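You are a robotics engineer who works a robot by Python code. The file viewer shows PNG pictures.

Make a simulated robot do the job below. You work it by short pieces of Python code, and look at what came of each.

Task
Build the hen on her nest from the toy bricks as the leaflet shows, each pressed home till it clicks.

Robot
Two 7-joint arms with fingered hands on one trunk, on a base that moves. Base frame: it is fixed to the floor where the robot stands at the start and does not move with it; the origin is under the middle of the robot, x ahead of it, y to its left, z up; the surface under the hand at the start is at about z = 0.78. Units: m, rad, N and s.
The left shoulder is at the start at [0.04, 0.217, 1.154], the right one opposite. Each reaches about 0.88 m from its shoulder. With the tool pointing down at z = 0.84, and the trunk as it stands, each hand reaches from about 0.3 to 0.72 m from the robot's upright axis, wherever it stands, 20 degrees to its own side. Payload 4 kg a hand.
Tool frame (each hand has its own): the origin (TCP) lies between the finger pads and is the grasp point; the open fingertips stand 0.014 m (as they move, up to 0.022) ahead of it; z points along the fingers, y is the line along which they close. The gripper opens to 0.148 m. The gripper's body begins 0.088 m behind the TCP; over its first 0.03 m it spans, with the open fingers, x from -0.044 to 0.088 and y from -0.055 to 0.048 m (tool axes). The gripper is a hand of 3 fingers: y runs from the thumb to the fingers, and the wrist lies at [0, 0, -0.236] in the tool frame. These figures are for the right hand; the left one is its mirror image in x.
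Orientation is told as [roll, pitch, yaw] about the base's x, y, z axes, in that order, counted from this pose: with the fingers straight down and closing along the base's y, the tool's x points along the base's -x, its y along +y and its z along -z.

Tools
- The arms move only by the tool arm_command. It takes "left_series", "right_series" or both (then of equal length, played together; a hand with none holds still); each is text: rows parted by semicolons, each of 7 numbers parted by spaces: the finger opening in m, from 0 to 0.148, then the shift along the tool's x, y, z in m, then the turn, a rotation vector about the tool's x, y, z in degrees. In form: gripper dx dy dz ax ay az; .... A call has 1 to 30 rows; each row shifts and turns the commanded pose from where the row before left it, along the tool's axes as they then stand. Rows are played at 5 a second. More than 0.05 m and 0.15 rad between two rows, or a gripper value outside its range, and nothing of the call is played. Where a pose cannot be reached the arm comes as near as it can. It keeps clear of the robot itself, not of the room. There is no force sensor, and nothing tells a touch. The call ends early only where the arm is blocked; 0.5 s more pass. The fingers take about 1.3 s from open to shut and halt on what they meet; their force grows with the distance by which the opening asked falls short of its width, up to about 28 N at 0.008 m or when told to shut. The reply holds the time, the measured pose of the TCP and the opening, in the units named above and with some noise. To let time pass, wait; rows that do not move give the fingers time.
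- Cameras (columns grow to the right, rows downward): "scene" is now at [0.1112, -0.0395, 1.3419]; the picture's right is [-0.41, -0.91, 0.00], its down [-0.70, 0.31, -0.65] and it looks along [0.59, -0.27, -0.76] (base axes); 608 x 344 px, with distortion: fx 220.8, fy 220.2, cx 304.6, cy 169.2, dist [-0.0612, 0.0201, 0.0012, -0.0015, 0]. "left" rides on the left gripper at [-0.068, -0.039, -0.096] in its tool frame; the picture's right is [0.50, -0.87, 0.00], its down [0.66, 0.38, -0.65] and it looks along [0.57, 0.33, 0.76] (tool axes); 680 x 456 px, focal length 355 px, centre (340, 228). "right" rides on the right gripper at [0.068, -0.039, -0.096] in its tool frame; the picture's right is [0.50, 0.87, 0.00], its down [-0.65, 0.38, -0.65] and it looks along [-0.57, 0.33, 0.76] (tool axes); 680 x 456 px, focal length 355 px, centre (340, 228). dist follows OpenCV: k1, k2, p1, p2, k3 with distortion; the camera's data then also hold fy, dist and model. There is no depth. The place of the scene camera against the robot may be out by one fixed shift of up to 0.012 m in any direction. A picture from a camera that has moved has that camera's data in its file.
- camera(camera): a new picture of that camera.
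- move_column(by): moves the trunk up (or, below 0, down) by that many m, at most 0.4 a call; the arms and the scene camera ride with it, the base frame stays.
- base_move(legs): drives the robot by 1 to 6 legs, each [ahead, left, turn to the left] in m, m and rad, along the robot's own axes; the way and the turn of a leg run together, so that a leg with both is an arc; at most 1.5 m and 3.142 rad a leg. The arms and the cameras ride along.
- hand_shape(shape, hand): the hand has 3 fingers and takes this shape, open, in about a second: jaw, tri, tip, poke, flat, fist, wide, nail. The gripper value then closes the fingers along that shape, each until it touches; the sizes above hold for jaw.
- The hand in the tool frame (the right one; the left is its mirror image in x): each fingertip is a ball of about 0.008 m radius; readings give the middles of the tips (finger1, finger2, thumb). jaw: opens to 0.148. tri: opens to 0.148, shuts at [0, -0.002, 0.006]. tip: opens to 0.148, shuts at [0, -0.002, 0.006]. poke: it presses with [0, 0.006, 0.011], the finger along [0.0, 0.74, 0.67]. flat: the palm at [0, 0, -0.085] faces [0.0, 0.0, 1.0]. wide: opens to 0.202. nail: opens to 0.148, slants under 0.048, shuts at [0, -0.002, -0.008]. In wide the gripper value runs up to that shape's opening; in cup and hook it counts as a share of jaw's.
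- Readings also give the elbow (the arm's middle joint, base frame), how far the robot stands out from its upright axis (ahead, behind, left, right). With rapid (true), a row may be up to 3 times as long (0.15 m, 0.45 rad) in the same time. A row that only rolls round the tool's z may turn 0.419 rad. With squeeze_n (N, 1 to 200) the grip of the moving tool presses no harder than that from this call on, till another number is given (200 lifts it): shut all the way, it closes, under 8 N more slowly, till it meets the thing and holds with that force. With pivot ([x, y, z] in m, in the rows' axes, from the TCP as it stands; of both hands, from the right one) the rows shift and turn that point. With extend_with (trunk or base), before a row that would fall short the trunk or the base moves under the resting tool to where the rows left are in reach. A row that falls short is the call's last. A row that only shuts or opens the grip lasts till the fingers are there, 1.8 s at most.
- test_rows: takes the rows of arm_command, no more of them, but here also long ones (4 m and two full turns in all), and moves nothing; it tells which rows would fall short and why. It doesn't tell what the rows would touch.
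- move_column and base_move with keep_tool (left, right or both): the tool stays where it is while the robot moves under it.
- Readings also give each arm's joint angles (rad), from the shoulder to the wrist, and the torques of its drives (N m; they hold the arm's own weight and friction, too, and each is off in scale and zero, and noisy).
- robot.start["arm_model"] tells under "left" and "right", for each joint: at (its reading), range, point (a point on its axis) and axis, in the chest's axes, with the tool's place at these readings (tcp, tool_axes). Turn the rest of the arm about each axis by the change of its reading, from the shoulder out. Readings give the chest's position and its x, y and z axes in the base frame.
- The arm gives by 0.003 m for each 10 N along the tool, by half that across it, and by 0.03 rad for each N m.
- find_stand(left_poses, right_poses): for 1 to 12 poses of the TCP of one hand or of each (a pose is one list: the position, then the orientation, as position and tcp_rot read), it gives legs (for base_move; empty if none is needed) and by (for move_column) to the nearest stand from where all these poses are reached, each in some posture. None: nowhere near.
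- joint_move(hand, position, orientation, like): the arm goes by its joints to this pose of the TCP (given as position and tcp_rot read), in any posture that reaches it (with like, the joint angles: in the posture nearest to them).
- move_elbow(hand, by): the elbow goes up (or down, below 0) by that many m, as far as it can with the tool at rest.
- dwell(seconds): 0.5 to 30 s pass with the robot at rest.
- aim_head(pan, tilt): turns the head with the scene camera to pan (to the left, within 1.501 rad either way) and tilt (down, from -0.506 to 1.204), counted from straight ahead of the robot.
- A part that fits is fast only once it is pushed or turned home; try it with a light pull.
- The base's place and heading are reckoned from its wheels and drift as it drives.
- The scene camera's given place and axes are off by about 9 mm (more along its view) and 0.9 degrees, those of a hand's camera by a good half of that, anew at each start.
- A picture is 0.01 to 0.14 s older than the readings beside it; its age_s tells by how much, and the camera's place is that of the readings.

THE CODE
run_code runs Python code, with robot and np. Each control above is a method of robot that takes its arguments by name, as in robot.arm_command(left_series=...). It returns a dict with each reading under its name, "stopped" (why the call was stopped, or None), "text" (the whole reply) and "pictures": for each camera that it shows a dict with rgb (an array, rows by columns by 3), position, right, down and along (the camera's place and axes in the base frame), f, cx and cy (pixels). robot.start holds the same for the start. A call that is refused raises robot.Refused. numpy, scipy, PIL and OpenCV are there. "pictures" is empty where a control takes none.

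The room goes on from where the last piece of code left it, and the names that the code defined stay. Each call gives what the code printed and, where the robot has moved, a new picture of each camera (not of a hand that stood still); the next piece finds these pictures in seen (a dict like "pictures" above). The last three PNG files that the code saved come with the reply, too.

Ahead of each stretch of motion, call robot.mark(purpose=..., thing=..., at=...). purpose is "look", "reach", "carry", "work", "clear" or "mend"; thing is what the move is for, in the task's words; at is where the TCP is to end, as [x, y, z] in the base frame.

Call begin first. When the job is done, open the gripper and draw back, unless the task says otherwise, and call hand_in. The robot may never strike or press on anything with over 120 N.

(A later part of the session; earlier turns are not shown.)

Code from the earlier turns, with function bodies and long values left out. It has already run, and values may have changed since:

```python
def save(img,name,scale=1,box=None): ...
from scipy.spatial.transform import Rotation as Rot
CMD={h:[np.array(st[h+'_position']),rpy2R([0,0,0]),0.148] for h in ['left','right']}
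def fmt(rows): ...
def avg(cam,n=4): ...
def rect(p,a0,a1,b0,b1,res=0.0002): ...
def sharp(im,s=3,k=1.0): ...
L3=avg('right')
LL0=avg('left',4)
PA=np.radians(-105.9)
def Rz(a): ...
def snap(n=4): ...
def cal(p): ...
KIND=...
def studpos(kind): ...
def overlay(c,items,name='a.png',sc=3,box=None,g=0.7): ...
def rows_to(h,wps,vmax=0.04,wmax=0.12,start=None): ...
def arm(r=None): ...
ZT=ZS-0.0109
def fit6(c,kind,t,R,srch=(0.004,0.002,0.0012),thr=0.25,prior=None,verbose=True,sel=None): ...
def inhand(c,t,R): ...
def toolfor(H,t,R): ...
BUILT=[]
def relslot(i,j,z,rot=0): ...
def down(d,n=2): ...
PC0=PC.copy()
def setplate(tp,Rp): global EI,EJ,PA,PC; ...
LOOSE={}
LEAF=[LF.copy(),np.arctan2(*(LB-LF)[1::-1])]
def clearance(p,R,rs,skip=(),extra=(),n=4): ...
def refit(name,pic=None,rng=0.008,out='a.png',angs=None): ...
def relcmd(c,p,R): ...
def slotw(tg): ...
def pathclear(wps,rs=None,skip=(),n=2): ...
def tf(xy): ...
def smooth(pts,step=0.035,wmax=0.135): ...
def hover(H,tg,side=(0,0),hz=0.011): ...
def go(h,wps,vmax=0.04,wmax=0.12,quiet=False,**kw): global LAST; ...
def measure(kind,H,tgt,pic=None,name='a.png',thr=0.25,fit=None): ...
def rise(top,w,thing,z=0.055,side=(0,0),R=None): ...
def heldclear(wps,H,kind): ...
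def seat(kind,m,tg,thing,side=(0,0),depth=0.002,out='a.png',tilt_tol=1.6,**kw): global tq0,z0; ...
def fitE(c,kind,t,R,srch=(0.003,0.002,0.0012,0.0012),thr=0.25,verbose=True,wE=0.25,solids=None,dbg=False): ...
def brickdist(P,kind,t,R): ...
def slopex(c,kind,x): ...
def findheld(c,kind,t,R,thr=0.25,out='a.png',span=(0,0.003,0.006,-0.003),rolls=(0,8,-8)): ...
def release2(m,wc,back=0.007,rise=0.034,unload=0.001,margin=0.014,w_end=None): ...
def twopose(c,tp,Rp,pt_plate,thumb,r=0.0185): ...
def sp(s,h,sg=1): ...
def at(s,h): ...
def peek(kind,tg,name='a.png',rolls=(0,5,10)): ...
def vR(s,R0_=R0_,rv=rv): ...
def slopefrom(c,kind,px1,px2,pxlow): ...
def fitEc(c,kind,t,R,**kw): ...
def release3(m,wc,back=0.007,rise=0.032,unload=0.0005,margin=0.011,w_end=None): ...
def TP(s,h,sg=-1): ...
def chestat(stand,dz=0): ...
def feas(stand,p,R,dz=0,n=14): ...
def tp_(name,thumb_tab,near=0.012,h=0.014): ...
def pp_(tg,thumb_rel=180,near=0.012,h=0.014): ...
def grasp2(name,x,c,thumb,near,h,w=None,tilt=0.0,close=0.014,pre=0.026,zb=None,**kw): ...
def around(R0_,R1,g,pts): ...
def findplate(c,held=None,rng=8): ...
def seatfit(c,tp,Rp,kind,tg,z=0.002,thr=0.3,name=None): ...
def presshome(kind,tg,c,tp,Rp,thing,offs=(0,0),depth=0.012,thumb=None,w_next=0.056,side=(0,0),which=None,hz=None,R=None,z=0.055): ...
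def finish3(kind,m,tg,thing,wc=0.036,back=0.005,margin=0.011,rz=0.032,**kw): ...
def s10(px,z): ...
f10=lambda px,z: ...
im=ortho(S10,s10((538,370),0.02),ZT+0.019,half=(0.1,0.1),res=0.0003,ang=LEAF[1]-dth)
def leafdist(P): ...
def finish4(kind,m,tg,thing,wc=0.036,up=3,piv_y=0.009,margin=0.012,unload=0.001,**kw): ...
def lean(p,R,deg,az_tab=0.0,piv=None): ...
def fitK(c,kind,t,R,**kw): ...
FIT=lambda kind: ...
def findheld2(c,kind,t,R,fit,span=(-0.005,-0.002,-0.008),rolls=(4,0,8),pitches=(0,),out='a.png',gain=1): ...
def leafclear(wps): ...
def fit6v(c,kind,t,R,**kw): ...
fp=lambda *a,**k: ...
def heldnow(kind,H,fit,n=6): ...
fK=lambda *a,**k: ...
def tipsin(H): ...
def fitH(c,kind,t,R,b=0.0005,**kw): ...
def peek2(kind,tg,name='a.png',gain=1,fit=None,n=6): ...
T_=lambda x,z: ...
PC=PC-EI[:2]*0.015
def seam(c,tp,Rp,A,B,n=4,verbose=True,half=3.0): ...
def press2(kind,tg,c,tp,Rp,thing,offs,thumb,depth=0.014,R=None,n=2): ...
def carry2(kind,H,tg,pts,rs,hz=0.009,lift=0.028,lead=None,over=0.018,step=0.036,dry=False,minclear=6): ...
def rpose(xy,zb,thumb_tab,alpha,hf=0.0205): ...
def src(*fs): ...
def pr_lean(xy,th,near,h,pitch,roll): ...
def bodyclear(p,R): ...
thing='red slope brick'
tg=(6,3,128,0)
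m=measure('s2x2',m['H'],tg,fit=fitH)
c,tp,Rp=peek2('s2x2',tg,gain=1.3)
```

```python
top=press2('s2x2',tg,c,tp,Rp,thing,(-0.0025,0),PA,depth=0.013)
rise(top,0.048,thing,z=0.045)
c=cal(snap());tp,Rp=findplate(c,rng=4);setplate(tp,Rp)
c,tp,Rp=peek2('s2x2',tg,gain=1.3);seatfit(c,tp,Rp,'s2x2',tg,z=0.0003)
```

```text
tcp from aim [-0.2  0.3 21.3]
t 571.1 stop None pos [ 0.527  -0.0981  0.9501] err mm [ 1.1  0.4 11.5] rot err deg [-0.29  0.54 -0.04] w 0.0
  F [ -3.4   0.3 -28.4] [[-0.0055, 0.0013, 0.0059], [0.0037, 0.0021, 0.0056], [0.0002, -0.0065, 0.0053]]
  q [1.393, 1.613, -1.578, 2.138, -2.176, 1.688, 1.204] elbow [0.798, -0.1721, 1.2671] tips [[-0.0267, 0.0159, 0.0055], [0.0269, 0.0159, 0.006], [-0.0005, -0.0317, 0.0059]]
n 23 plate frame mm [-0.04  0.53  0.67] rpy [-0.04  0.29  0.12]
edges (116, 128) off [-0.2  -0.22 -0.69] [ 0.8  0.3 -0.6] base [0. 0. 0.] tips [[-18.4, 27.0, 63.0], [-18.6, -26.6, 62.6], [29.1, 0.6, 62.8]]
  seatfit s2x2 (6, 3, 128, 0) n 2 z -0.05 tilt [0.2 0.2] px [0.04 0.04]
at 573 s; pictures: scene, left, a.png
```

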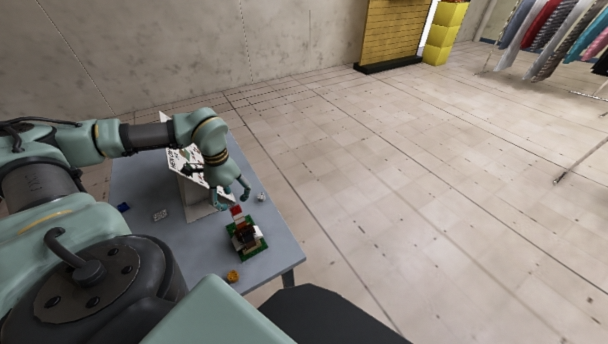

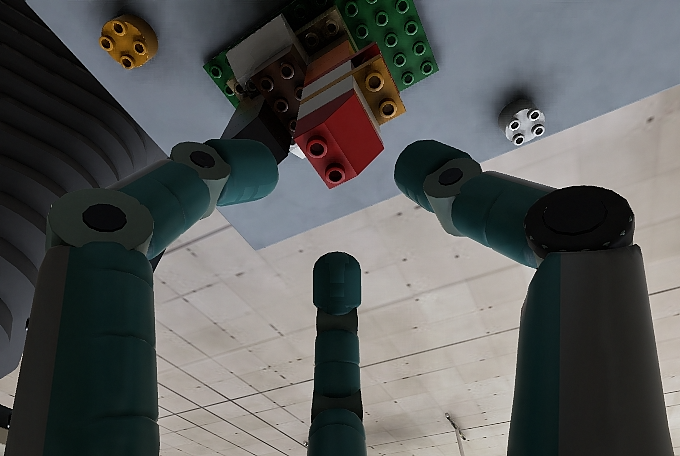

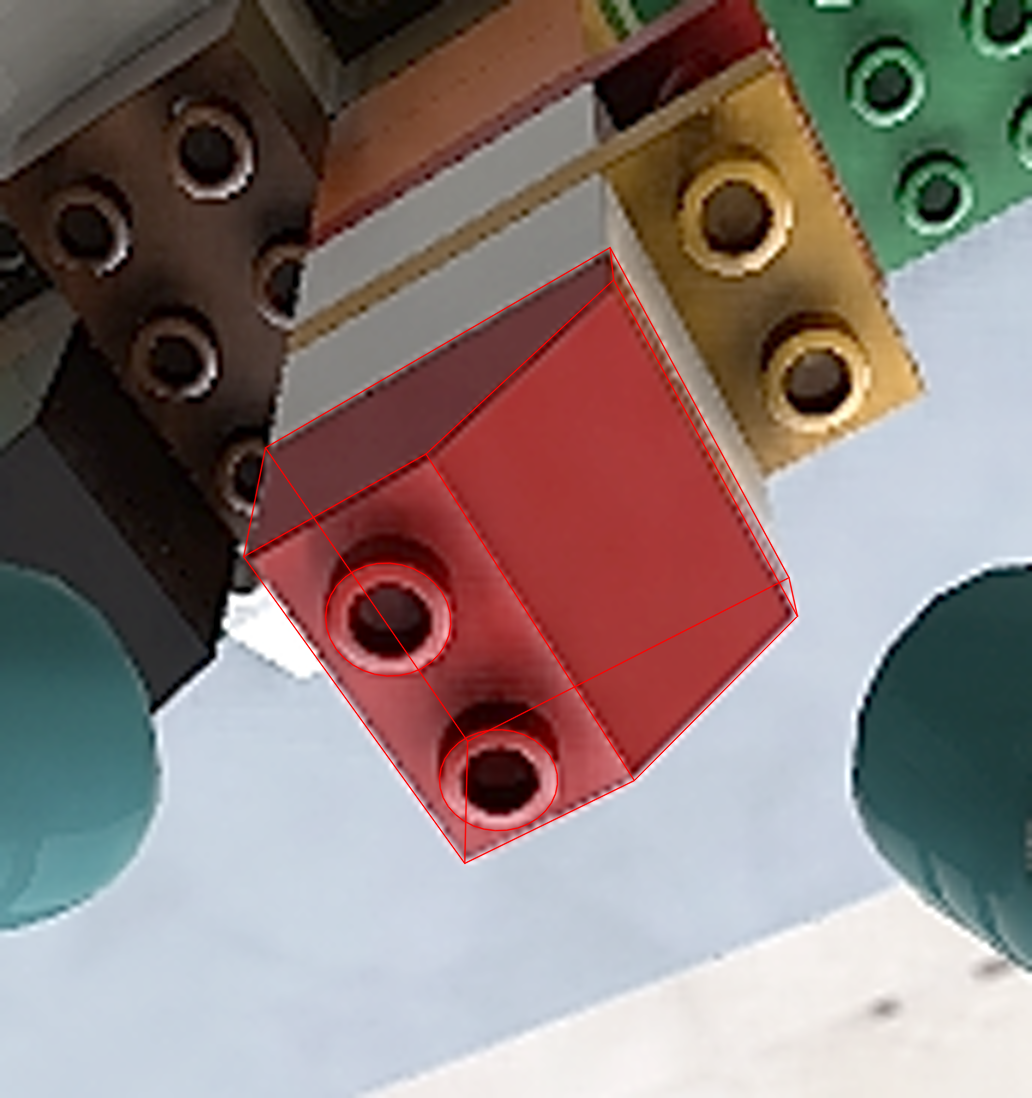

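```python
import os,glob
print(os.getcwd(),sorted(glob.glob('*.png')))
def ispic(v): return isinstance(v,dict) and 'rgb' in v and 'position' in v
names=[k for k,v in list(globals().items()) if ispic(v)]
print(names)
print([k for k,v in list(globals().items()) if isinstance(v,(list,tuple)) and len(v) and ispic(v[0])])
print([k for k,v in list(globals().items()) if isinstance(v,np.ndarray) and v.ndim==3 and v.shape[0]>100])
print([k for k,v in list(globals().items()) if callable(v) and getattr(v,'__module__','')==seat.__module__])
```

```text
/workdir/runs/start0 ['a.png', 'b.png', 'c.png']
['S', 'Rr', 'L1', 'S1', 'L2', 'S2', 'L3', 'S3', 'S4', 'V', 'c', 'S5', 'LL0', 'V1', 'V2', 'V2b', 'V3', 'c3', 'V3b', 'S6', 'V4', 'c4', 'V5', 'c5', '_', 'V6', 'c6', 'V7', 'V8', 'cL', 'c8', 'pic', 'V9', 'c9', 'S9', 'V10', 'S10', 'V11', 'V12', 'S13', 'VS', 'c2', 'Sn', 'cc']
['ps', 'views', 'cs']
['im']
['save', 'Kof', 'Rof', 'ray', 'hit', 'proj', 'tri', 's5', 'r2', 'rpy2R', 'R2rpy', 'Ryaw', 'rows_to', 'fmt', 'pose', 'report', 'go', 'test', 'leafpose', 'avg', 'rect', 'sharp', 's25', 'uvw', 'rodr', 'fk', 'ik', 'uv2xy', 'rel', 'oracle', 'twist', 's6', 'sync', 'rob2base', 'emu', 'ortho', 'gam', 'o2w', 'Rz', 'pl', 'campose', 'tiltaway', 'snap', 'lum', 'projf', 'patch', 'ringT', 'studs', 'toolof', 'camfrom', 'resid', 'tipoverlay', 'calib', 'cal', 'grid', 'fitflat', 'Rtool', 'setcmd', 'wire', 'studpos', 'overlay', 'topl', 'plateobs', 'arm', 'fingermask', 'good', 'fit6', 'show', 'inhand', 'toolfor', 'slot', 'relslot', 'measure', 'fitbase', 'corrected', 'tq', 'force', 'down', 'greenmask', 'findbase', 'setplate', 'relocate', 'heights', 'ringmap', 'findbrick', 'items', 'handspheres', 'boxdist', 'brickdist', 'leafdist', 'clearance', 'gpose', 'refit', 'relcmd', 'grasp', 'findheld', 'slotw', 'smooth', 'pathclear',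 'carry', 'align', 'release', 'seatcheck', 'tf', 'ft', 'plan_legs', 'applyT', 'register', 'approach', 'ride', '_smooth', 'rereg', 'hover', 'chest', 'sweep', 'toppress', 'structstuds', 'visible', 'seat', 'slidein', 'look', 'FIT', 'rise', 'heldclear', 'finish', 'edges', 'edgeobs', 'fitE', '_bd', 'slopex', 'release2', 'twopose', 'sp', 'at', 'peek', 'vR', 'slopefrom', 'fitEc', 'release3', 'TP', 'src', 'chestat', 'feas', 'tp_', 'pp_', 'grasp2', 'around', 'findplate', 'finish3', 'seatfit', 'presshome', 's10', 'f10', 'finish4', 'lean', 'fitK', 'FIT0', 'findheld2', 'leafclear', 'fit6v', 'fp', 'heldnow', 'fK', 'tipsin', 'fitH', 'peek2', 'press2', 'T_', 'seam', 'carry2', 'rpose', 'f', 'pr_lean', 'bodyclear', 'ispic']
at 573 s; pictures: none, as the robot has not moved
```

```python
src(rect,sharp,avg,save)
for k in ['L1','L2','L3','LL0','cL','Rr','S3','S4','V1','V2']:
    v=globals()[k];print(k,np.asarray(v['rgb']).shape,np.round(v['position'],3),np.round(v['along'],2))
print(im.shape)
from PIL import Image
Image.fromarray(np.clip(np.asarray(L3['rgb']),0,255).astype(np.uint8)).resize((1360,912),Image.LANCZOS).save('a.png')
Image.fromarray(np.clip(np.asarray(LL0['rgb']),0,255).astype(np.uint8)).resize((1360,912),Image.LANCZOS).save('b.png')
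```

```text
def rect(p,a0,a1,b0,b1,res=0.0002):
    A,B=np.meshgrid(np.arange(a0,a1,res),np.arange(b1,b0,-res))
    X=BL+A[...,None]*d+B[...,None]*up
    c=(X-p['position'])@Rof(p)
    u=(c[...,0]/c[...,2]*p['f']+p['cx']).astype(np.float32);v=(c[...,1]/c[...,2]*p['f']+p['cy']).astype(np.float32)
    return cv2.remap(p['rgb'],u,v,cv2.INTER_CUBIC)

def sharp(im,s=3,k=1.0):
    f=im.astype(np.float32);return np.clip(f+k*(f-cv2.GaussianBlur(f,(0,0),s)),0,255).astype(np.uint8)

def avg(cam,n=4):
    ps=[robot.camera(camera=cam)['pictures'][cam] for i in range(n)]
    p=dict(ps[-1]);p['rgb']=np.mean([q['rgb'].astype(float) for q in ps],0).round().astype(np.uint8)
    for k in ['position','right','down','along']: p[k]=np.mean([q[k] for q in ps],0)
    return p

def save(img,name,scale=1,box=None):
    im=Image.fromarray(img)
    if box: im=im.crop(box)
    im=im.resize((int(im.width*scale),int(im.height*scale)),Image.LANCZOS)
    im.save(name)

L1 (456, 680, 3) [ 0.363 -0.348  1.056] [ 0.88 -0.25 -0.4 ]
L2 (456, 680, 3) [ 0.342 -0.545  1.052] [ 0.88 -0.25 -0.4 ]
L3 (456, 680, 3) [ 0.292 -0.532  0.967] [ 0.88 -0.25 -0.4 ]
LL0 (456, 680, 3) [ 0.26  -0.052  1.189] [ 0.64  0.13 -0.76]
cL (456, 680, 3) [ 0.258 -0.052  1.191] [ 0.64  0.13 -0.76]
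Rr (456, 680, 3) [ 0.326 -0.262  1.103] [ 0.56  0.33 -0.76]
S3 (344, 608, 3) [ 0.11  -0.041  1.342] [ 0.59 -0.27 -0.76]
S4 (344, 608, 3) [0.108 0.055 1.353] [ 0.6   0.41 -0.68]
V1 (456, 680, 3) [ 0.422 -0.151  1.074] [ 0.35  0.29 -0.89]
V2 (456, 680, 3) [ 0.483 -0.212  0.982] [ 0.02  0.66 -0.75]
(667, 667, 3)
at 573 s; pictures: a.png, b.png
```

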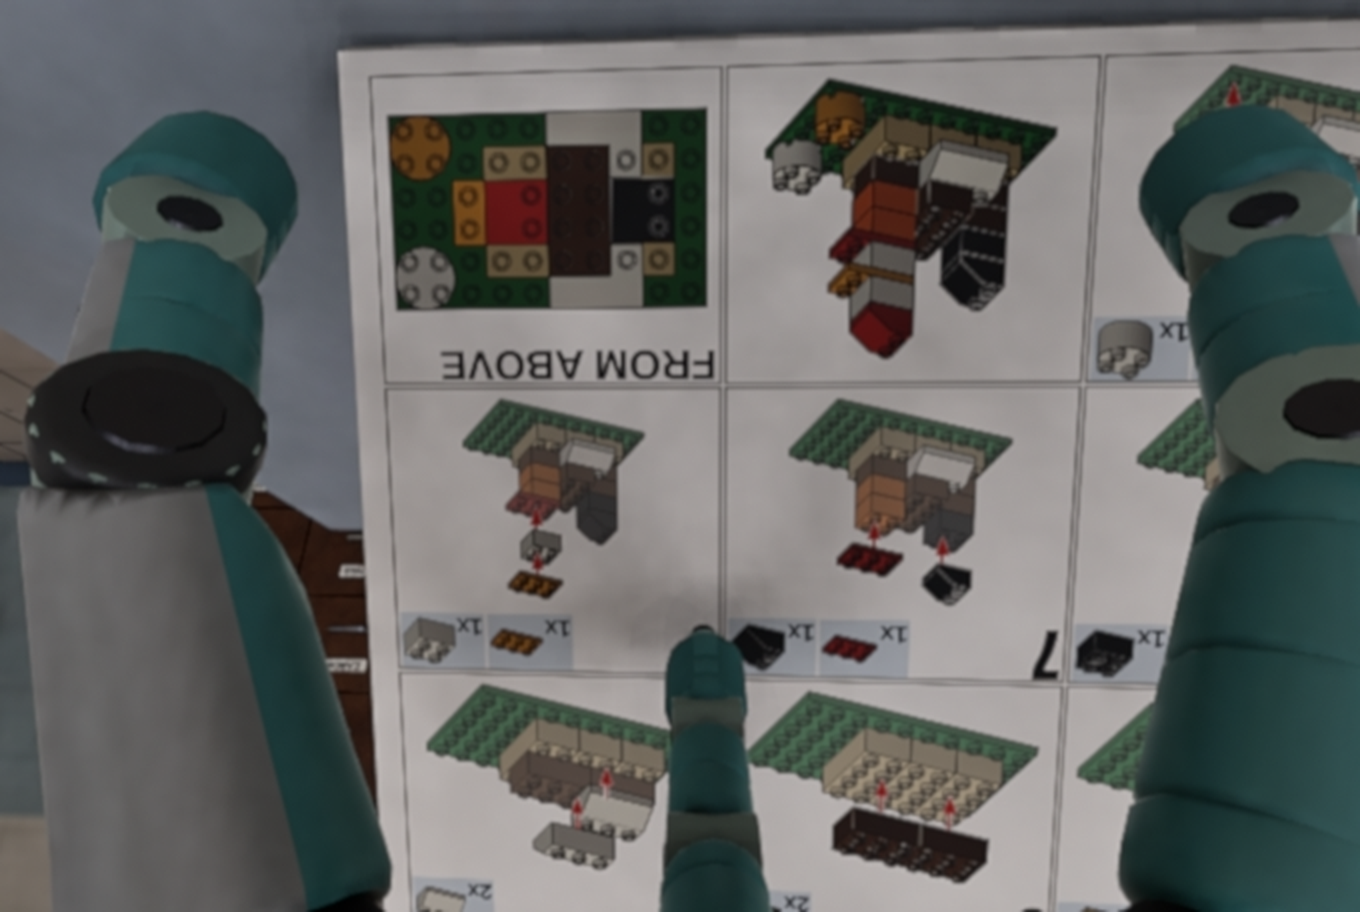

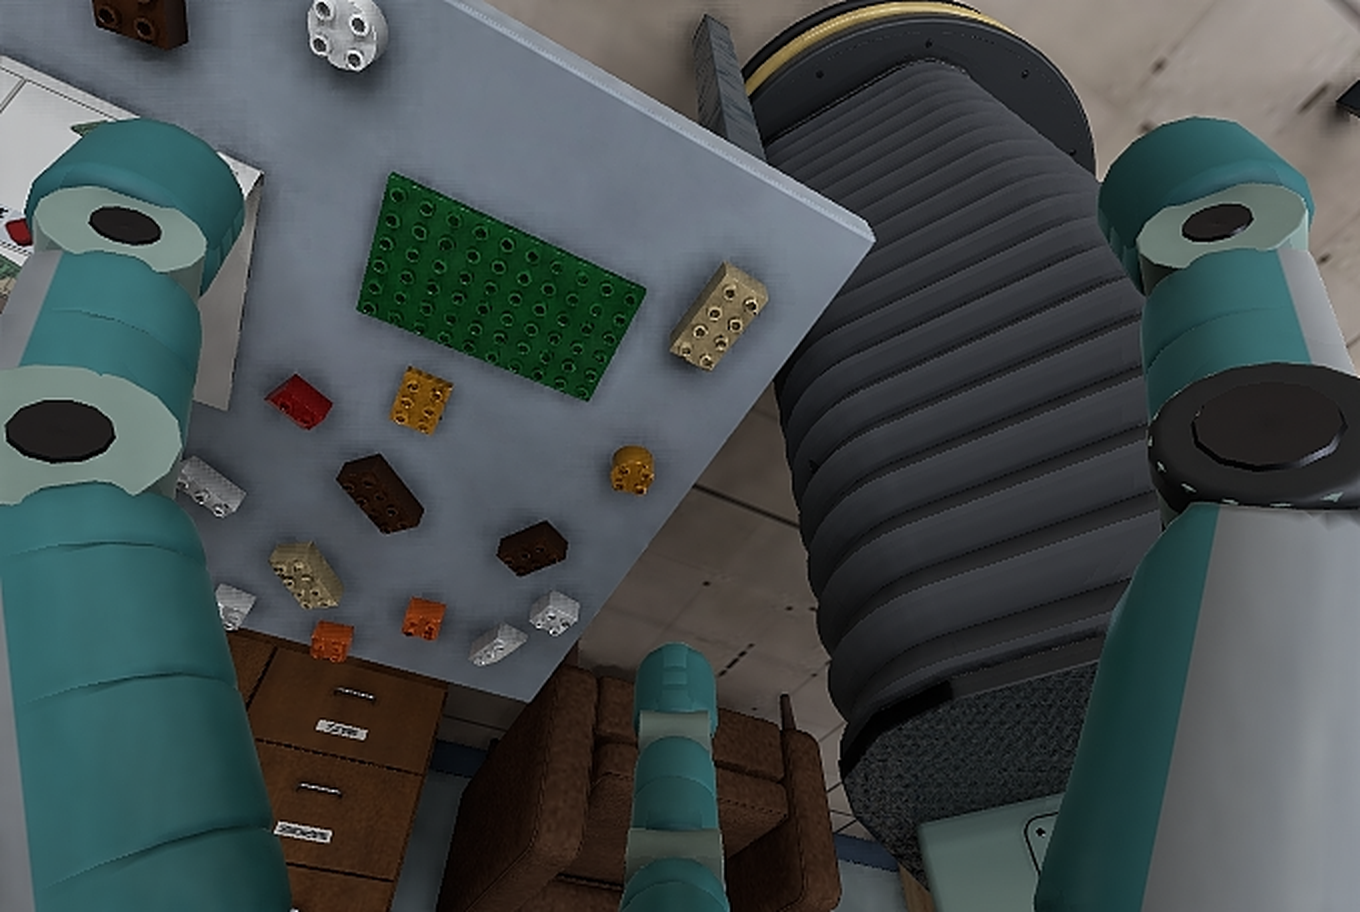

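```python
tgY=(9,1,0,0);tgW=(9,5,0,0)
tY,RY=slotw(tgY);tW,RW=slotw(tgW)
print('Y',tf(tY[:2]),tY[2]-ZT,'W',tf(tW[:2]),'I table',np.degrees(PA-LEAF[1]))
def short(cl): return [(a,b[-22:],c_) for a,b,c_ in cl if b!='plate'][:3]
print('place yellow')
for thp in(228,234,240,246,252):
    for al in(10,13,16):
        p,R=rpose(tY[:2],tY[2],thp,al,0.0195)
        print(thp,al,short(clearance(p,R,[0.021]*3,n=5))[:2],'| open',short(clearance(p,R,[0.029]*3,n=5))[:2])
```

```text
Y [-0.0142  0.096 ] 0.006399999999999961 W [0.0497 0.0994] I table -86.90823396758172
place yellow
228 10 [(2.5, "('2x4', (6, 3, 0, 0))", 'f2'), (15.1, "', (5.5, 3, 19.2, 90))", 'f2')] | open [(-0.3, "('2x4', (6, 3, 0, 0))", 'f2'), (13.2, ', (3.5, 1, 19.2, -90))', 'f2')]
228 13 [(2.9, "('2x4', (6, 3, 0, 0))", 'f2'), (15.4, "', (5.5, 3, 19.2, 90))", 'f2')] | open [(-0.2, "('2x4', (6, 3, 0, 0))", 'f2'), (14.2, ', (3.5, 1, 19.2, -90))', 'f2')]
228 16 [(3.2, "('2x4', (6, 3, 0, 0))", 'f2'), (15.7, "', (5.5, 3, 19.2, 90))", 'f2')] | open [(-0.1, "('2x4', (6, 3, 0, 0))", 'f2'), (15.1, ', (3.5, 1, 19.2, -90))', 'f2')]
234 10 [(4.6, "('2x4', (6, 3, 0, 0))", 'f2'), (16.0, "s2x2', (6, 3, 128, 0))", 'body')] | open [(2.7, "('2x4', (6, 3, 0, 0))", 'f2'), (15.0, ', (3.5, 1, 19.2, -90))', 'f2')]
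234 13 [(5.0, "('2x4', (6, 3, 0, 0))", 'f2'), (17.8, "', (5.5, 3, 19.2, 90))", 'f2')] | open [(2.8, "('2x4', (6, 3, 0, 0))", 'f2'), (16.0, ', (3.5, 1, 19.2, -90))', 'f2')]
234 16 [(5.3, "('2x4', (6, 3, 0, 0))", 'f2'), (17.9, "', (5.5, 3, 19.2, 90))", 'f2')] | open [(2.9, "('2x4', (6, 3, 0, 0))", 'f2'), (17.1, ', (3.5, 1, 19.2, -90))', 'f2')]
240 10 [(7.0, "('2x4', (6, 3, 0, 0))", 'f2'), (12.2, "', (6.5, 3, 76.8, 90))", 'f1')] | open [(5.7, "('2x4', (6, 3, 0, 0))", 'f2'), (12.4, "', (6.5, 3, 76.8, 90))", 'f1')]
240 13 [(7.3, "('2x4', (6, 3, 0, 0))", 'f2'), (14.5, "', (6.5, 3, 76.8, 90))", 'f1')] | open [(5.8, "('2x4', (6, 3, 0, 0))", 'f2'), (14.8, "', (6.5, 3, 76.8, 90))", 'f1')]
240 16 [(7.6, "('2x4', (6, 3, 0, 0))", 'f2'), (16.9, "', (6.5, 3, 76.8, 90))", 'f1')] | open [(5.9, "('2x4', (6, 3, 0, 0))", 'f2'), (17.2, "', (6.5, 3, 76.8, 90))", 'f1')]
246 10 [(7.9, "', (6.5, 3, 76.8, 90))", 'f1'), (9.4, "('2x4', (6, 3, 0, 0))", 'f2')] | open [(7.5, "', (6.5, 3, 76.8, 90))", 'f1'), (8.8, "('2x4', (6, 3, 0, 0))", 'f2')]
246 13 [(9.6, "('2x4', (6, 3, 0, 0))", 'f2'), (10.3, "', (6.5, 3, 76.8, 90))", 'f1')] | open [(8.8, "('2x4', (6, 3, 0, 0))", 'f2'), (10.0, "', (6.5, 3, 76.8, 90))", 'f1')]
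246 16 [(9.7, "('2x4', (6, 3, 0, 0))", 'f2'), (12.8, "', (6.5, 3, 76.8, 90))", 'f1')] | open [(9.0, "('2x4', (6, 3, 0, 0))", 'f2'), (12.6, "', (6.5, 3, 76.8, 90))", 'f1')]
252 10 [(3.6, "', (6.5, 3, 76.8, 90))", 'f1'), (8.8, ', (6.5, 3, 102.4, 90))', 'f1')] | open [(2.6, "', (6.5, 3, 76.8, 90))", 'f1'), (8.2, ', (6.5, 3, 102.4, 90))', 'f1')]
252 13 [(6.0, "', (6.5, 3, 76.8, 90))", 'f1'), (11.7, "('2x4', (6, 3, 0, 0))", 'f2')] | open [(5.1, "', (6.5, 3, 76.8, 90))", 'f1'), (11.8, "('2x4', (6, 3, 0, 0))", 'f2')]
252 16 [(8.6, "', (6.5, 3, 76.8, 90))", 'f1'), (11.1, 'leaflet', 'cam')] | open [(7.8, "', (6.5, 3, 76.8, 90))", 'f1'), (11.1, 'leaflet', 'cam')]
at 573 s; pictures: none, as the robot has not moved
```

```python
print('place white')
exY=[('yel','round',tY,RY)]
for thp in(294,300,306,312,318):
    for al in(10,13,16):
        p,R=rpose(tW[:2],tW[2],thp,al,0.0195)
        print(thp,al,short(clearance(p,R,[0.021]*3,n=5,extra=exY))[:2],'| open',short(clearance(p,R,[0.029]*3,n=5,extra=exY))[:2],bodyclear(p,R))
print('pick yellow',np.degrees(LOOSE['yelr'][2]-LEAF[1]))
for thp in(158,248,338):
    p,R=rpose(LOOSE['yelr'][1],ZT,thp,13,0.0195);print(thp,short(clearance(p,R,[0.031]*3,skip=['yelr'],n=5)))
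print('pick white',np.degrees(LOOSE['egg'][2]-LEAF[1]))
for thp in(216,306):
    p,R=rpose(LOOSE['egg'][1],ZT,thp,13,0.0195);print(thp,short(clearance(p,R,[0.031]*3,skip=['egg'],n=5)))
print(KIND['round'],studpos('round'),FIT('round'))
```

```text
place white
294 10 [(3.4, "', (6.5, 3, 76.8, 90))", 'f2'), (8.7, ', (6.5, 3, 102.4, 90))', 'f2')] | open [(2.4, "', (6.5, 3, 76.8, 90))", 'f2'), (6.7, 'yel', 'f2')] 30.9
294 13 [(5.9, "', (6.5, 3, 76.8, 90))", 'f2'), (11.8, "('2x4', (6, 3, 0, 0))", 'f1')] | open [(5.0, "', (6.5, 3, 76.8, 90))", 'f2'), (7.0, 'yel', 'f2')] 25.3
294 16 [(8.5, "', (6.5, 3, 76.8, 90))", 'f2'), (11.9, "('2x4', (6, 3, 0, 0))", 'f1')] | open [(7.3, 'yel', 'f2'), (7.6, "', (6.5, 3, 76.8, 90))", 'f2')] 20.0
300 10 [(7.8, "', (6.5, 3, 76.8, 90))", 'f2'), (9.5, "('2x4', (6, 3, 0, 0))", 'f1')] | open [(6.3, 'yel', 'f2'), (7.4, "', (6.5, 3, 76.8, 90))", 'f2')] 32.6
300 13 [(9.7, "('2x4', (6, 3, 0, 0))", 'f1'), (10.2, "', (6.5, 3, 76.8, 90))", 'f2')] | open [(6.7, 'yel', 'f2'), (8.9, "('2x4', (6, 3, 0, 0))", 'f1')] 27.5
300 16 [(9.7, "('2x4', (6, 3, 0, 0))", 'f1'), (12.5, 'yel', 'f2')] | open [(7.2, 'yel', 'f2'), (9.0, "('2x4', (6, 3, 0, 0))", 'f1')] 17.6
306 10 [(7.0, "('2x4', (6, 3, 0, 0))", 'f1'), (11.9, 'yel', 'f2')] | open [(5.8, "('2x4', (6, 3, 0, 0))", 'f1'), (6.6, 'yel', 'f2')] 35.0
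306 13 [(7.4, "('2x4', (6, 3, 0, 0))", 'f1'), (12.4, 'yel', 'f2')] | open [(5.9, "('2x4', (6, 3, 0, 0))", 'f1'), (7.1, 'yel', 'f2')] 28.2
306 16 [(7.7, "('2x4', (6, 3, 0, 0))", 'f1'), (12.9, 'yel', 'f2')] | open [(6.0, "('2x4', (6, 3, 0, 0))", 'f1'), (7.6, 'yel', 'f2')] 15.7
312 10 [(4.7, "('2x4', (6, 3, 0, 0))", 'f1'), (12.3, 'yel', 'f2')] | open [(2.8, "('2x4', (6, 3, 0, 0))", 'f1'), (7.0, 'yel', 'f2')] 38.1
312 13 [(5.0, "('2x4', (6, 3, 0, 0))", 'f1'), (13.0, 'yel', 'f2')] | open [(2.9, "('2x4', (6, 3, 0, 0))", 'f1'), (7.7, 'yel', 'f2')] 27.7
312 16 [(5.4, "('2x4', (6, 3, 0, 0))", 'f1'), (13.7, 'yel', 'f2')] | open [(3.0, "('2x4', (6, 3, 0, 0))", 'f1'), (8.4, 'yel', 'f2')] 14.8
318 10 [(2.6, "('2x4', (6, 3, 0, 0))", 'f1'), (13.3, 'yel', 'f2')] | open [(-0.2, "('2x4', (6, 3, 0, 0))", 'f1'), (8.2, 'yel', 'f2')] 40.7
318 13 [(2.9, "('2x4', (6, 3, 0, 0))", 'f1'), (14.2, 'yel', 'f2')] | open [(-0.1, "('2x4', (6, 3, 0, 0))", 'f1'), (9.0, 'yel', 'f2')] 28.0
318 16 [(3.3, "('2x4', (6, 3, 0, 0))", 'f1'), (15.0, 'yel', 'f2')] | open [(0.0, "('2x4', (6, 3, 0, 0))", 'f1'), (9.9, 'yel', 'f2')] 15.2
pick yellow 100.84544082526814
158 [(-5.8, "2x2', (2, 3, 76.8, 0))", 'cam'), (9.2, "2', (2, 3, 57.6, 180))", 'cam'), (27.2, "2', (2, 3, 38.4, 180))", 'cam')]
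248 [(7.7, "', (3.5, 5, 19.2, 90))", 'th'), (21.9, "4', (4, 3, 38.4, 180))", 'th'), (23.0, "'2x4', (2, 3, 0, 180))", 'th')]
338 [(21.5, "', (3.5, 5, 19.2, 90))", 'f2'), (22.9, "'2x4', (2, 3, 0, 180))", 'f2'), (26.7, "2', (2, 3, 57.6, 180))", 'f2')]
pick white 92.60010790018632
216 [(59.6, 'leaflet', 'f1'), (95.7, "('2x4', (6, 3, 0, 0))", 'f2'), (100.9, ', (3.5, 1, 19.2, -90))', 'f2')]
306 [(41.4, 'leaflet', 'cam'), (68.0, "', (6.5, 3, 76.8, 90))", 'f1'), (69.9, ', (6.5, 3, 102.4, 90))', 'cam')]
(2, 2, 0.0192, 'round') [[-0.008  -0.008   0.0237]
 [-0.008   0.008   0.0237]
 [ 0.008  -0.008   0.0237]
 [ 0.008   0.008   0.0237]] <function fit6 at 0x7fc4657bc5e0>
at 573 s; pictures: none, as the robot has not moved
```

```python
AL=12;HF=0.019;THP=244
thk=THP+(np.degrees(LOOSE['yelr'][2]-PA)%90);print(thk)
gp,gR=rpose(LOOSE['yelr'][1],ZT,thk,AL,HF)
print(short(clearance(gp,gR,[0.031]*3,skip=['yelr'],n=5)))
p0,R0_,w0=CMD['left'];print(tf(p0[:2]),p0[2],w0)
pre=gp+[0,0,0.034]
via=around(R0_,gR,0.048,[(0.065,0.21,0.972,0.4),(0.10,0.275,0.90,0.85)])
wps=smooth(via+[(pre,gR,0.048)],step=0.04)
print(len(wps),pathclear(wps,n=4))
print(robot.test_rows(left_series=fmt(rows_to('left',wps+[(gp,gR,0.046,1)])[0]))['text'])
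```

```text
251.75367479284984
[(10.4, "', (3.5, 5, 19.2, 90))", 'th'), (24.8, "4', (4, 3, 38.4, 180))", 'th'), (26.4, "'2x4', (2, 3, 0, 180))", 'th')]
[0.0132 0.1467] 0.9825707973360496 0.048
7 [(16.3, 'yelr', 'th', 6), (23.7, "('s2x3', (3.5, 5, 19.2, 90))", 'th', 6), (29.2, "('s2x2', (6, 3, 128, 0))", 'th', 0), (34.6, "('s2x2', (6, 3, 128, 0))", 'th', 1)]
every row is in reach
left fingertips at the last pose, as now bent (base frame): [[0.675, 0.001, 0.799], [0.631, 0.032, 0.799], [0.627, -0.022, 0.789]]
at 573 s; pictures: scene
```

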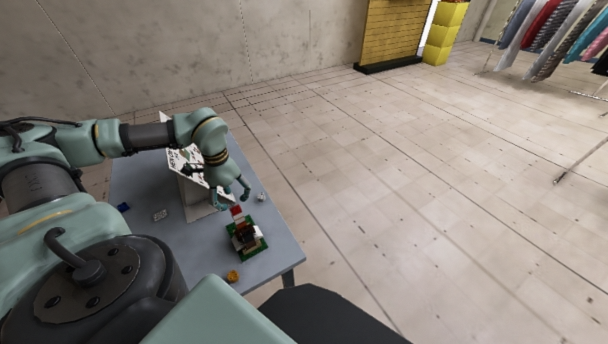

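```python
thing='yellow round brick'
robot.mark(purpose='reach',thing=thing,at=gp.tolist())
r=go('left',wps);arm()
x,c,scv=refit('yelr',rng=0.01,out='a.png')
```

```text
t 574.8 stop None pos [0.643  0.0068 0.8353] err mm [ 0.8  4.1 -0. ] rot err deg [0.27 0.03 0.09] w 0.0485
  q [1.145, 1.562, -2.009, 2.286, -2.269, 1.096, 1.311] elbow [0.7894, -0.1721, 1.2391] tips [[-0.0282, 0.016, 0.0057], [0.0269, 0.0159, 0.006], [-0.0005, -0.0317, 0.0059]]
fit [0.6433 0.0032 0.8033] 84.54 n [4] rms px 0.05
yelr score 0.65 moved mm [ 0.5 -0.4] deg -0.1 dz -0.0
at 575 s; pictures: scene, left, a.png
```

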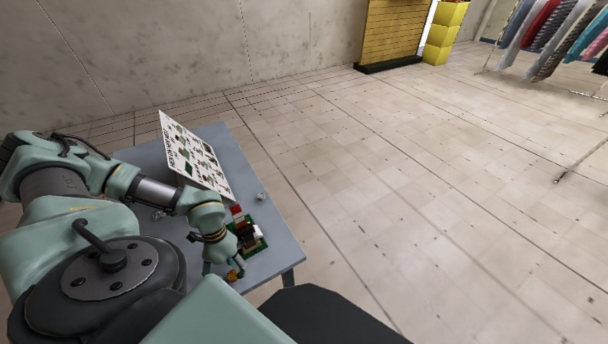

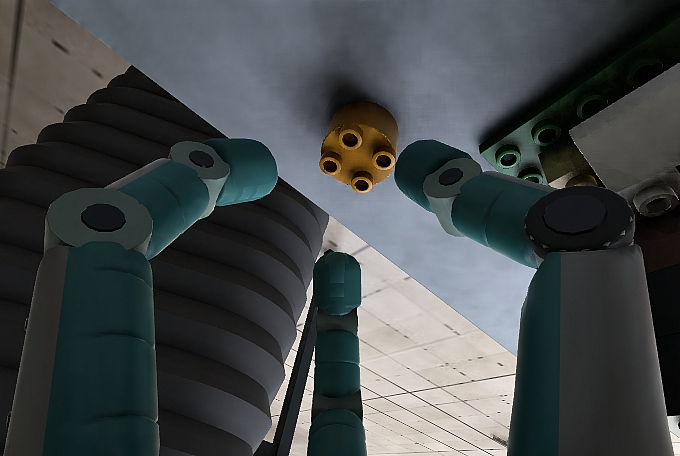

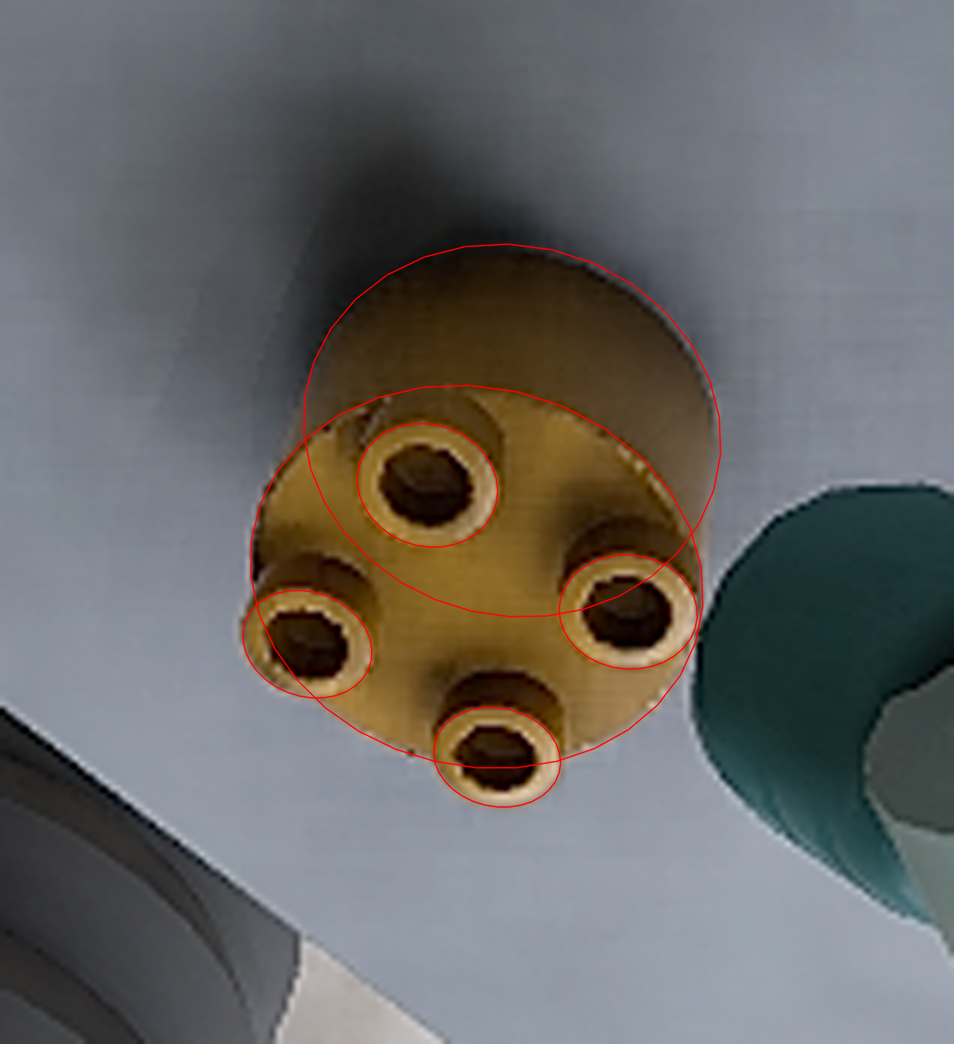

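```python
print('cmd-meas',((CMD['left'][0]-c['pt'])*1000).round(1))
HF=0.0195
gp,gR=rpose(x[:2],ZT,thk,AL,HF)
p,R=relcmd(c,gp,gR);p=p-(CMD['left'][0]-c['pt'])*np.array([0.5,0.5,0])
r=go('left',[(p+[0,0,0.022],R,0.048,1),(p+[0,0,0.010],R,0.046,1)])
c=cal(snap());print('to go',((gp-c['pt'])*1000).round(1))
p,R=relcmd(c,gp,gR)
r=go('left',[(p+[0,0,0.003],R,0.043,1),(p,R,0.039,1),(p,R,0.012,1)],squeeze_n=15);arm()
pic=snap();c=cal(pic)
tb,Rb,q=fit6(c,'round',np.r_[x[:2],ZT],Rz(x[3]))
H=inhand(c,tb,Rb);print('in hand',H[0]*1000,'tb',tb,'tilt',Rot.from_matrix(Rz(x[3]).T@Rb).as_rotvec(degrees=True));tipsin(H)
overlay(c,[('round',tb,Rb,(255,0,0))],'a.png')
```

```text
cmd-meas [-2.6 -2.9 -0.1]
t 575.8 stop None pos [0.6442 0.0003 0.8123] err mm [ 2.8 -0.6  0.6] rot err deg [ 0.19 -0.04 -0.08] w 0.0436
to go [ -1.1   0.7 -10.9]
t 577.6 stop None pos [0.6441 0.0011 0.8016] err mm [ 3.8 -0.5  0.8] rot err deg [0.06 0.26 0.06] w 0.029
  q [1.19, 1.485, -2.164, 2.199, -2.299, 0.967, 1.393] elbow [0.7642, -0.1705, 1.2311] tips [[-0.0175, 0.0103, 0.005], [0.0176, 0.01, 0.0053], [-0.0004, -0.0208, 0.0052]]
round n 4 med px 0.03 max 0.03
in hand [ 0.5935 -2.4379 20.7063] tb [0.6434 0.003  0.7809] tilt [-1.8263 -2.2758  1.831 ]
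tips in brick frame [[-0.6, -20.9, 17.3], [17.1, 9.4, 17.3], [-18.2, 9.5, 12.5]]
at 578 s; pictures: scene, left, a.png
```

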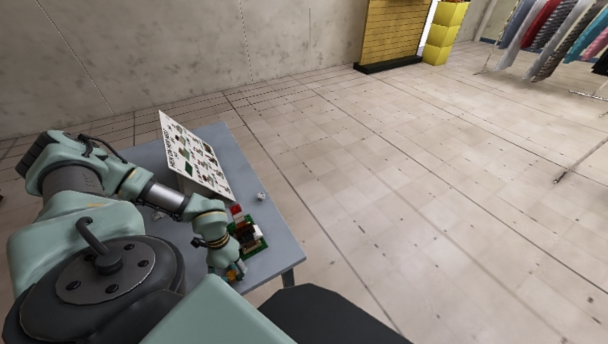

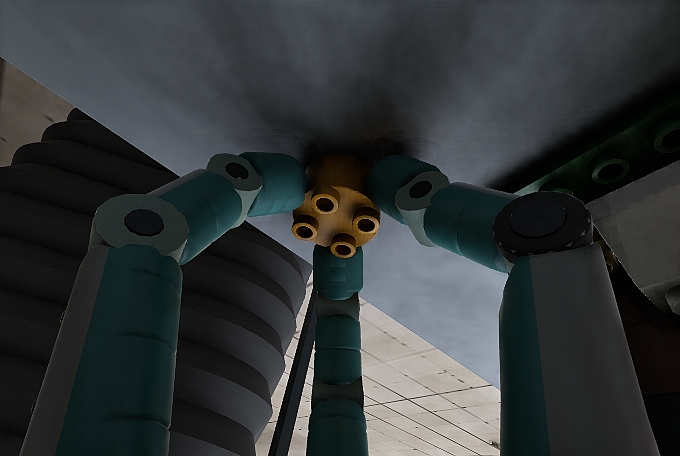

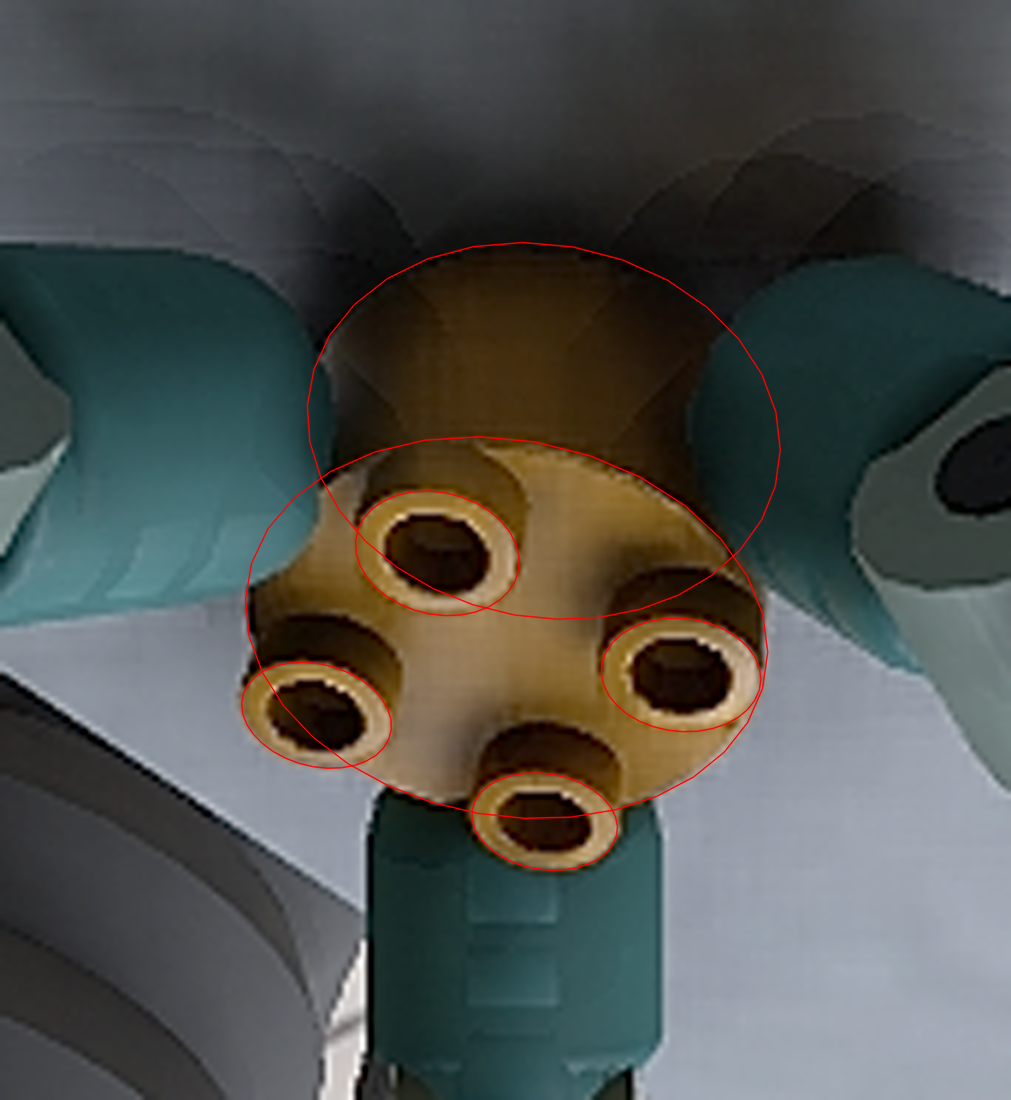

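```python
YEL=LOOSE.pop('yelr');tg=(9,1,0,180)
pS,RS=toolfor(H,*slotw(tg));print('thumb',np.degrees(np.arctan2(-RS[1,1],-RS[0,1])-LEAF[1])%360,'lean',np.degrees(np.arccos(-RS[2,2])),tf(pS[:2]))
print(short(clearance(pS,RS,[0.021]*3,n=5)),short(clearance(pS,RS,[0.028]*3,n=5)))
for dz in(0.01,0.02,0.03,0.045):print(dz,short(clearance(pS+[0,0,dz],RS,[0.021]*3,n=5)))
def carry3(kind,H,tg,pts,rs,hz=0.009,lift=0.028,step=0.036,dry=False,minclear=5):
    p0,R0_,g_=CMD['left'];pt,Rt=hover(H,tg,(0,0),hz);pS,RS=toolfor(H,*slotw(tg))
    via=[(p0+[0,0,lift],R0_,g_)]+around(R0_,RS,g_,pts)
    wps=smooth(via+[(pt,Rt,g_)],step=step)
    dense=[];prev=CMD['left']
    for w in wps:
        dense+=[((prev[0]+w[0])/2,w[1],w[2]),w];prev=w
    cl=[[q for q in clearance(w[0],w[1],rs,n=3) if q[1]!='plate'][0] for w in dense]
    hc,lc=heldclear(wps[1:-1],H,kind),leafclear(wps)
    print(len(wps),'rows; hand',[(a,b[-14:],c_) for a,b,c_ in cl[1::2]],'min',min(cl),'held',hc,'leaflet',lc)
    tx=robot.test_rows(left_series=fmt(rows_to('left',wps+[(pS,RS,g_,1)])[0]))['text'].split('\n')[0];print(tx)
    if dry or not tx.startswith('every') or lc<15 or hc[0]<minclear or min(cl)[0]<minclear: return wps
    r=go('left',wps);arm();return r
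pts=[(0.075,0.28,0.90,0.1),(0.0,0.265,0.925,0.3),(-0.065,0.19,0.915,0.6),(-0.07,0.11,0.87,0.9),(-0.04,0.078,0.84,1),(-0.019,0.089,0.828,1)]
w_=carry3('round',H,tg,pts,[0.021]*3,dry=True)
```

```text
thumb 242.34186977215504 lean 8.849354559268003 [-0.0138  0.0949]
[(7.2, "('2x4', (6, 3, 0, 0))", 'f2'), (11.0, "', (6.5, 3, 76.8, 90))", 'f1'), (13.0, ', (6.5, 3, 102.4, 90))', 'body')] [(6.5, "('2x4', (6, 3, 0, 0))", 'f2'), (10.8, "', (6.5, 3, 76.8, 90))", 'f1'), (13.0, ', (6.5, 3, 102.4, 90))', 'body')]
0.01 [(9.6, "', (6.5, 3, 76.8, 90))", 'f1'), (9.8, "('2x4', (6, 3, 0, 0))", 'f2'), (12.5, ', (6.5, 3, 102.4, 90))', 'f1')]
0.02 [(9.2, "', (6.5, 3, 76.8, 90))", 'f1'), (11.1, ', (6.5, 3, 102.4, 90))', 'f1'), (15.6, "('2x4', (6, 3, 0, 0))", 'f2')]
0.03 [(8.6, "', (6.5, 3, 76.8, 90))", 'f1'), (9.9, ', (6.5, 3, 102.4, 90))', 'f1'), (20.1, "s2x2', (6, 3, 128, 0))", 'body')]
0.045 [(8.0, "', (6.5, 3, 76.8, 90))", 'f1'), (9.2, ', (6.5, 3, 102.4, 90))', 'f1'), (20.4, "2', (6, 3, 57.6, 180))", 'f2')]
15 rows; hand [(24.3, ' 5, 19.2, 90))', 'th'), (33.3, ', 3, 76.8, 0))', 'th'), (35.5, ', 3, 76.8, 0))', 'th'), (31.4, ', 3, 76.8, 0))', 'th'), (30.4, ', 3, 76.8, 0))', 'th'), (30.6, ', 3, 76.8, 0))', 'th'), (32.5, ', 3, 76.8, 0))', 'f1'), (36.7, ', 3, 76.8, 0))', 'f1'), (20.7, '6, 3, 128, 0))', 'f1'), (15.2, '6, 3, 128, 0))', 'f1'), (16.8, '6, 3, 128, 0))', 'f1'), (17.4, '3, 102.4, 90))', 'f1'), (23.4, ' 3, 76.8, 90))', 'f1'), (14.3, ' 3, 76.8, 90))', 'f1'), (9.4, ' (6, 3, 0, 0))', 'f2')] min (9.4, "('2x4', (6, 3, 0, 0))", 'f2') held (np.float64(16.0), 'plate', 12) leaflet 26.8
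every row is in reach
at 578 s; pictures: scene
```

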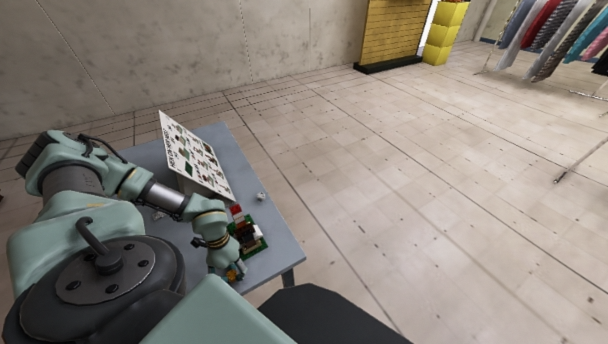

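```python
def carry3(kind,H,tg,pts,rs,hz=0.009,lift=0.028,step=0.036,dry=False,minclear=5,side=(0,0)):
    p0,R0_,g_=CMD['left'];pt,Rt=hover(H,tg,side,hz);pS,RS=toolfor(H,*slotw(tg))
    via=[(p0+[0,0,lift],R0_,g_)]+around(R0_,RS,g_,pts)
    wps=smooth(via+[(pt,Rt,g_)],step=step)
    w=wps[-1];wps=wps[:-1]+[(w[0]*0.7+wps[-2][0]*0.3,*w[1:]),w]
    dense=[];prev=CMD['left']
    for w in wps:
        dense+=[((prev[0]+w[0])/2,w[1],w[2]),w];prev=w
    cl=[[q for q in clearance(w[0],w[1],rs,n=3) if q[1]!='plate'][0] for w in dense]
    hc,lc=heldclear(wps[1:-2],H,kind),leafclear(wps)
    print(len(wps),'rows; hand',[(a,b[-14:],c_) for a,b,c_ in cl[1::2]],'min',min(cl),'held',hc,'leaflet',lc)
    tx=robot.test_rows(left_series=fmt(rows_to('left',wps+[(pS,RS,g_,1)])[0]))['text'].split('\n')[0];print(tx)
    if dry or not tx.startswith('every') or lc<15 or hc[0]<minclear or min(cl)[0]<minclear: return None
    r=go('left',wps);arm();return r
pts=[(0.075,0.28,0.90,0.1),(0.0,0.268,0.925,0.3),(-0.075,0.195,0.915,0.6),(-0.08,0.11,0.87,0.9),(-0.044,0.077,0.84,1),(-0.021,0.088,0.828,1)]
robot.mark(purpose='carry',thing=thing,at=pS.tolist())
r=carry3('round',H,tg,pts,[0.021]*3,hz=0.010,side=(0.001,-0.001))
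if r:
    pic=snap();c=cal(pic)
    tp,Rp=findplate(c,('round',c['pt']+c['Rt']@H[0],c['Rt']@H[1]),rng=4);setplate(tp,Rp)
    m=measure('round',H,tg,pic=pic)
```

```text
16 rows; hand [(24.9, ' 5, 19.2, 90))', 'th'), (33.5, ', 3, 76.8, 0))', 'th'), (35.4, ', 3, 76.8, 0))', 'th'), (31.4, ', 3, 76.8, 0))', 'th'), (32.3, ', 3, 76.8, 0))', 'th'), (32.8, ', 3, 76.8, 0))', 'th'), (35.3, ', 3, 76.8, 0))', 'f1'), (44.2, ', 3, 76.8, 0))', 'f1'), (30.3, '6, 3, 128, 0))', 'f1'), (25.0, '6, 3, 128, 0))', 'f1'), (26.1, '6, 3, 128, 0))', 'f1'), (22.8, '3, 102.4, 90))', 'f1'), (25.2, ' 3, 76.8, 90))', 'f1'), (15.3, ' 3, 76.8, 90))', 'f1'), (12.0, ' 3, 76.8, 90))', 'f1'), (10.6, ' 3, 76.8, 90))', 'f1')] min (10.6, "('p2x3', (6.5, 3, 76.8, 90))", 'f1') held (np.float64(16.3), 'plate', 12) leaflet 27.9
every row is in reach
t 581.4 stop None pos [ 0.4854 -0.143   0.8182] err mm [ 1.1 -1.5  1.4] rot err deg [-0.14  0.19  0.24] w 0.0291
  q [1.21, 1.297, -1.834, 1.525, -1.848, 1.222, 0.508] elbow [0.6925, -0.1644, 1.2135] tips [[-0.0175, 0.0103, 0.005], [0.0176, 0.01, 0.0053], [-0.0004, -0.0208, 0.0052]]
n 18 plate frame mm [-0.66 -0.19  0.78] rpy [ 0.18  0.14 -0.1 ]
OFF mm [ 2.36  0.22 11.3 ] deg [-0.07  0.62  0.35] | n (4, 0.04) in hand [ 0.4 -2.5 20.5] | base [0. 0.] 0.8 [ 0.09 -0.21 -0.  ]
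at 581 s; pictures: scene, left, a.png
```

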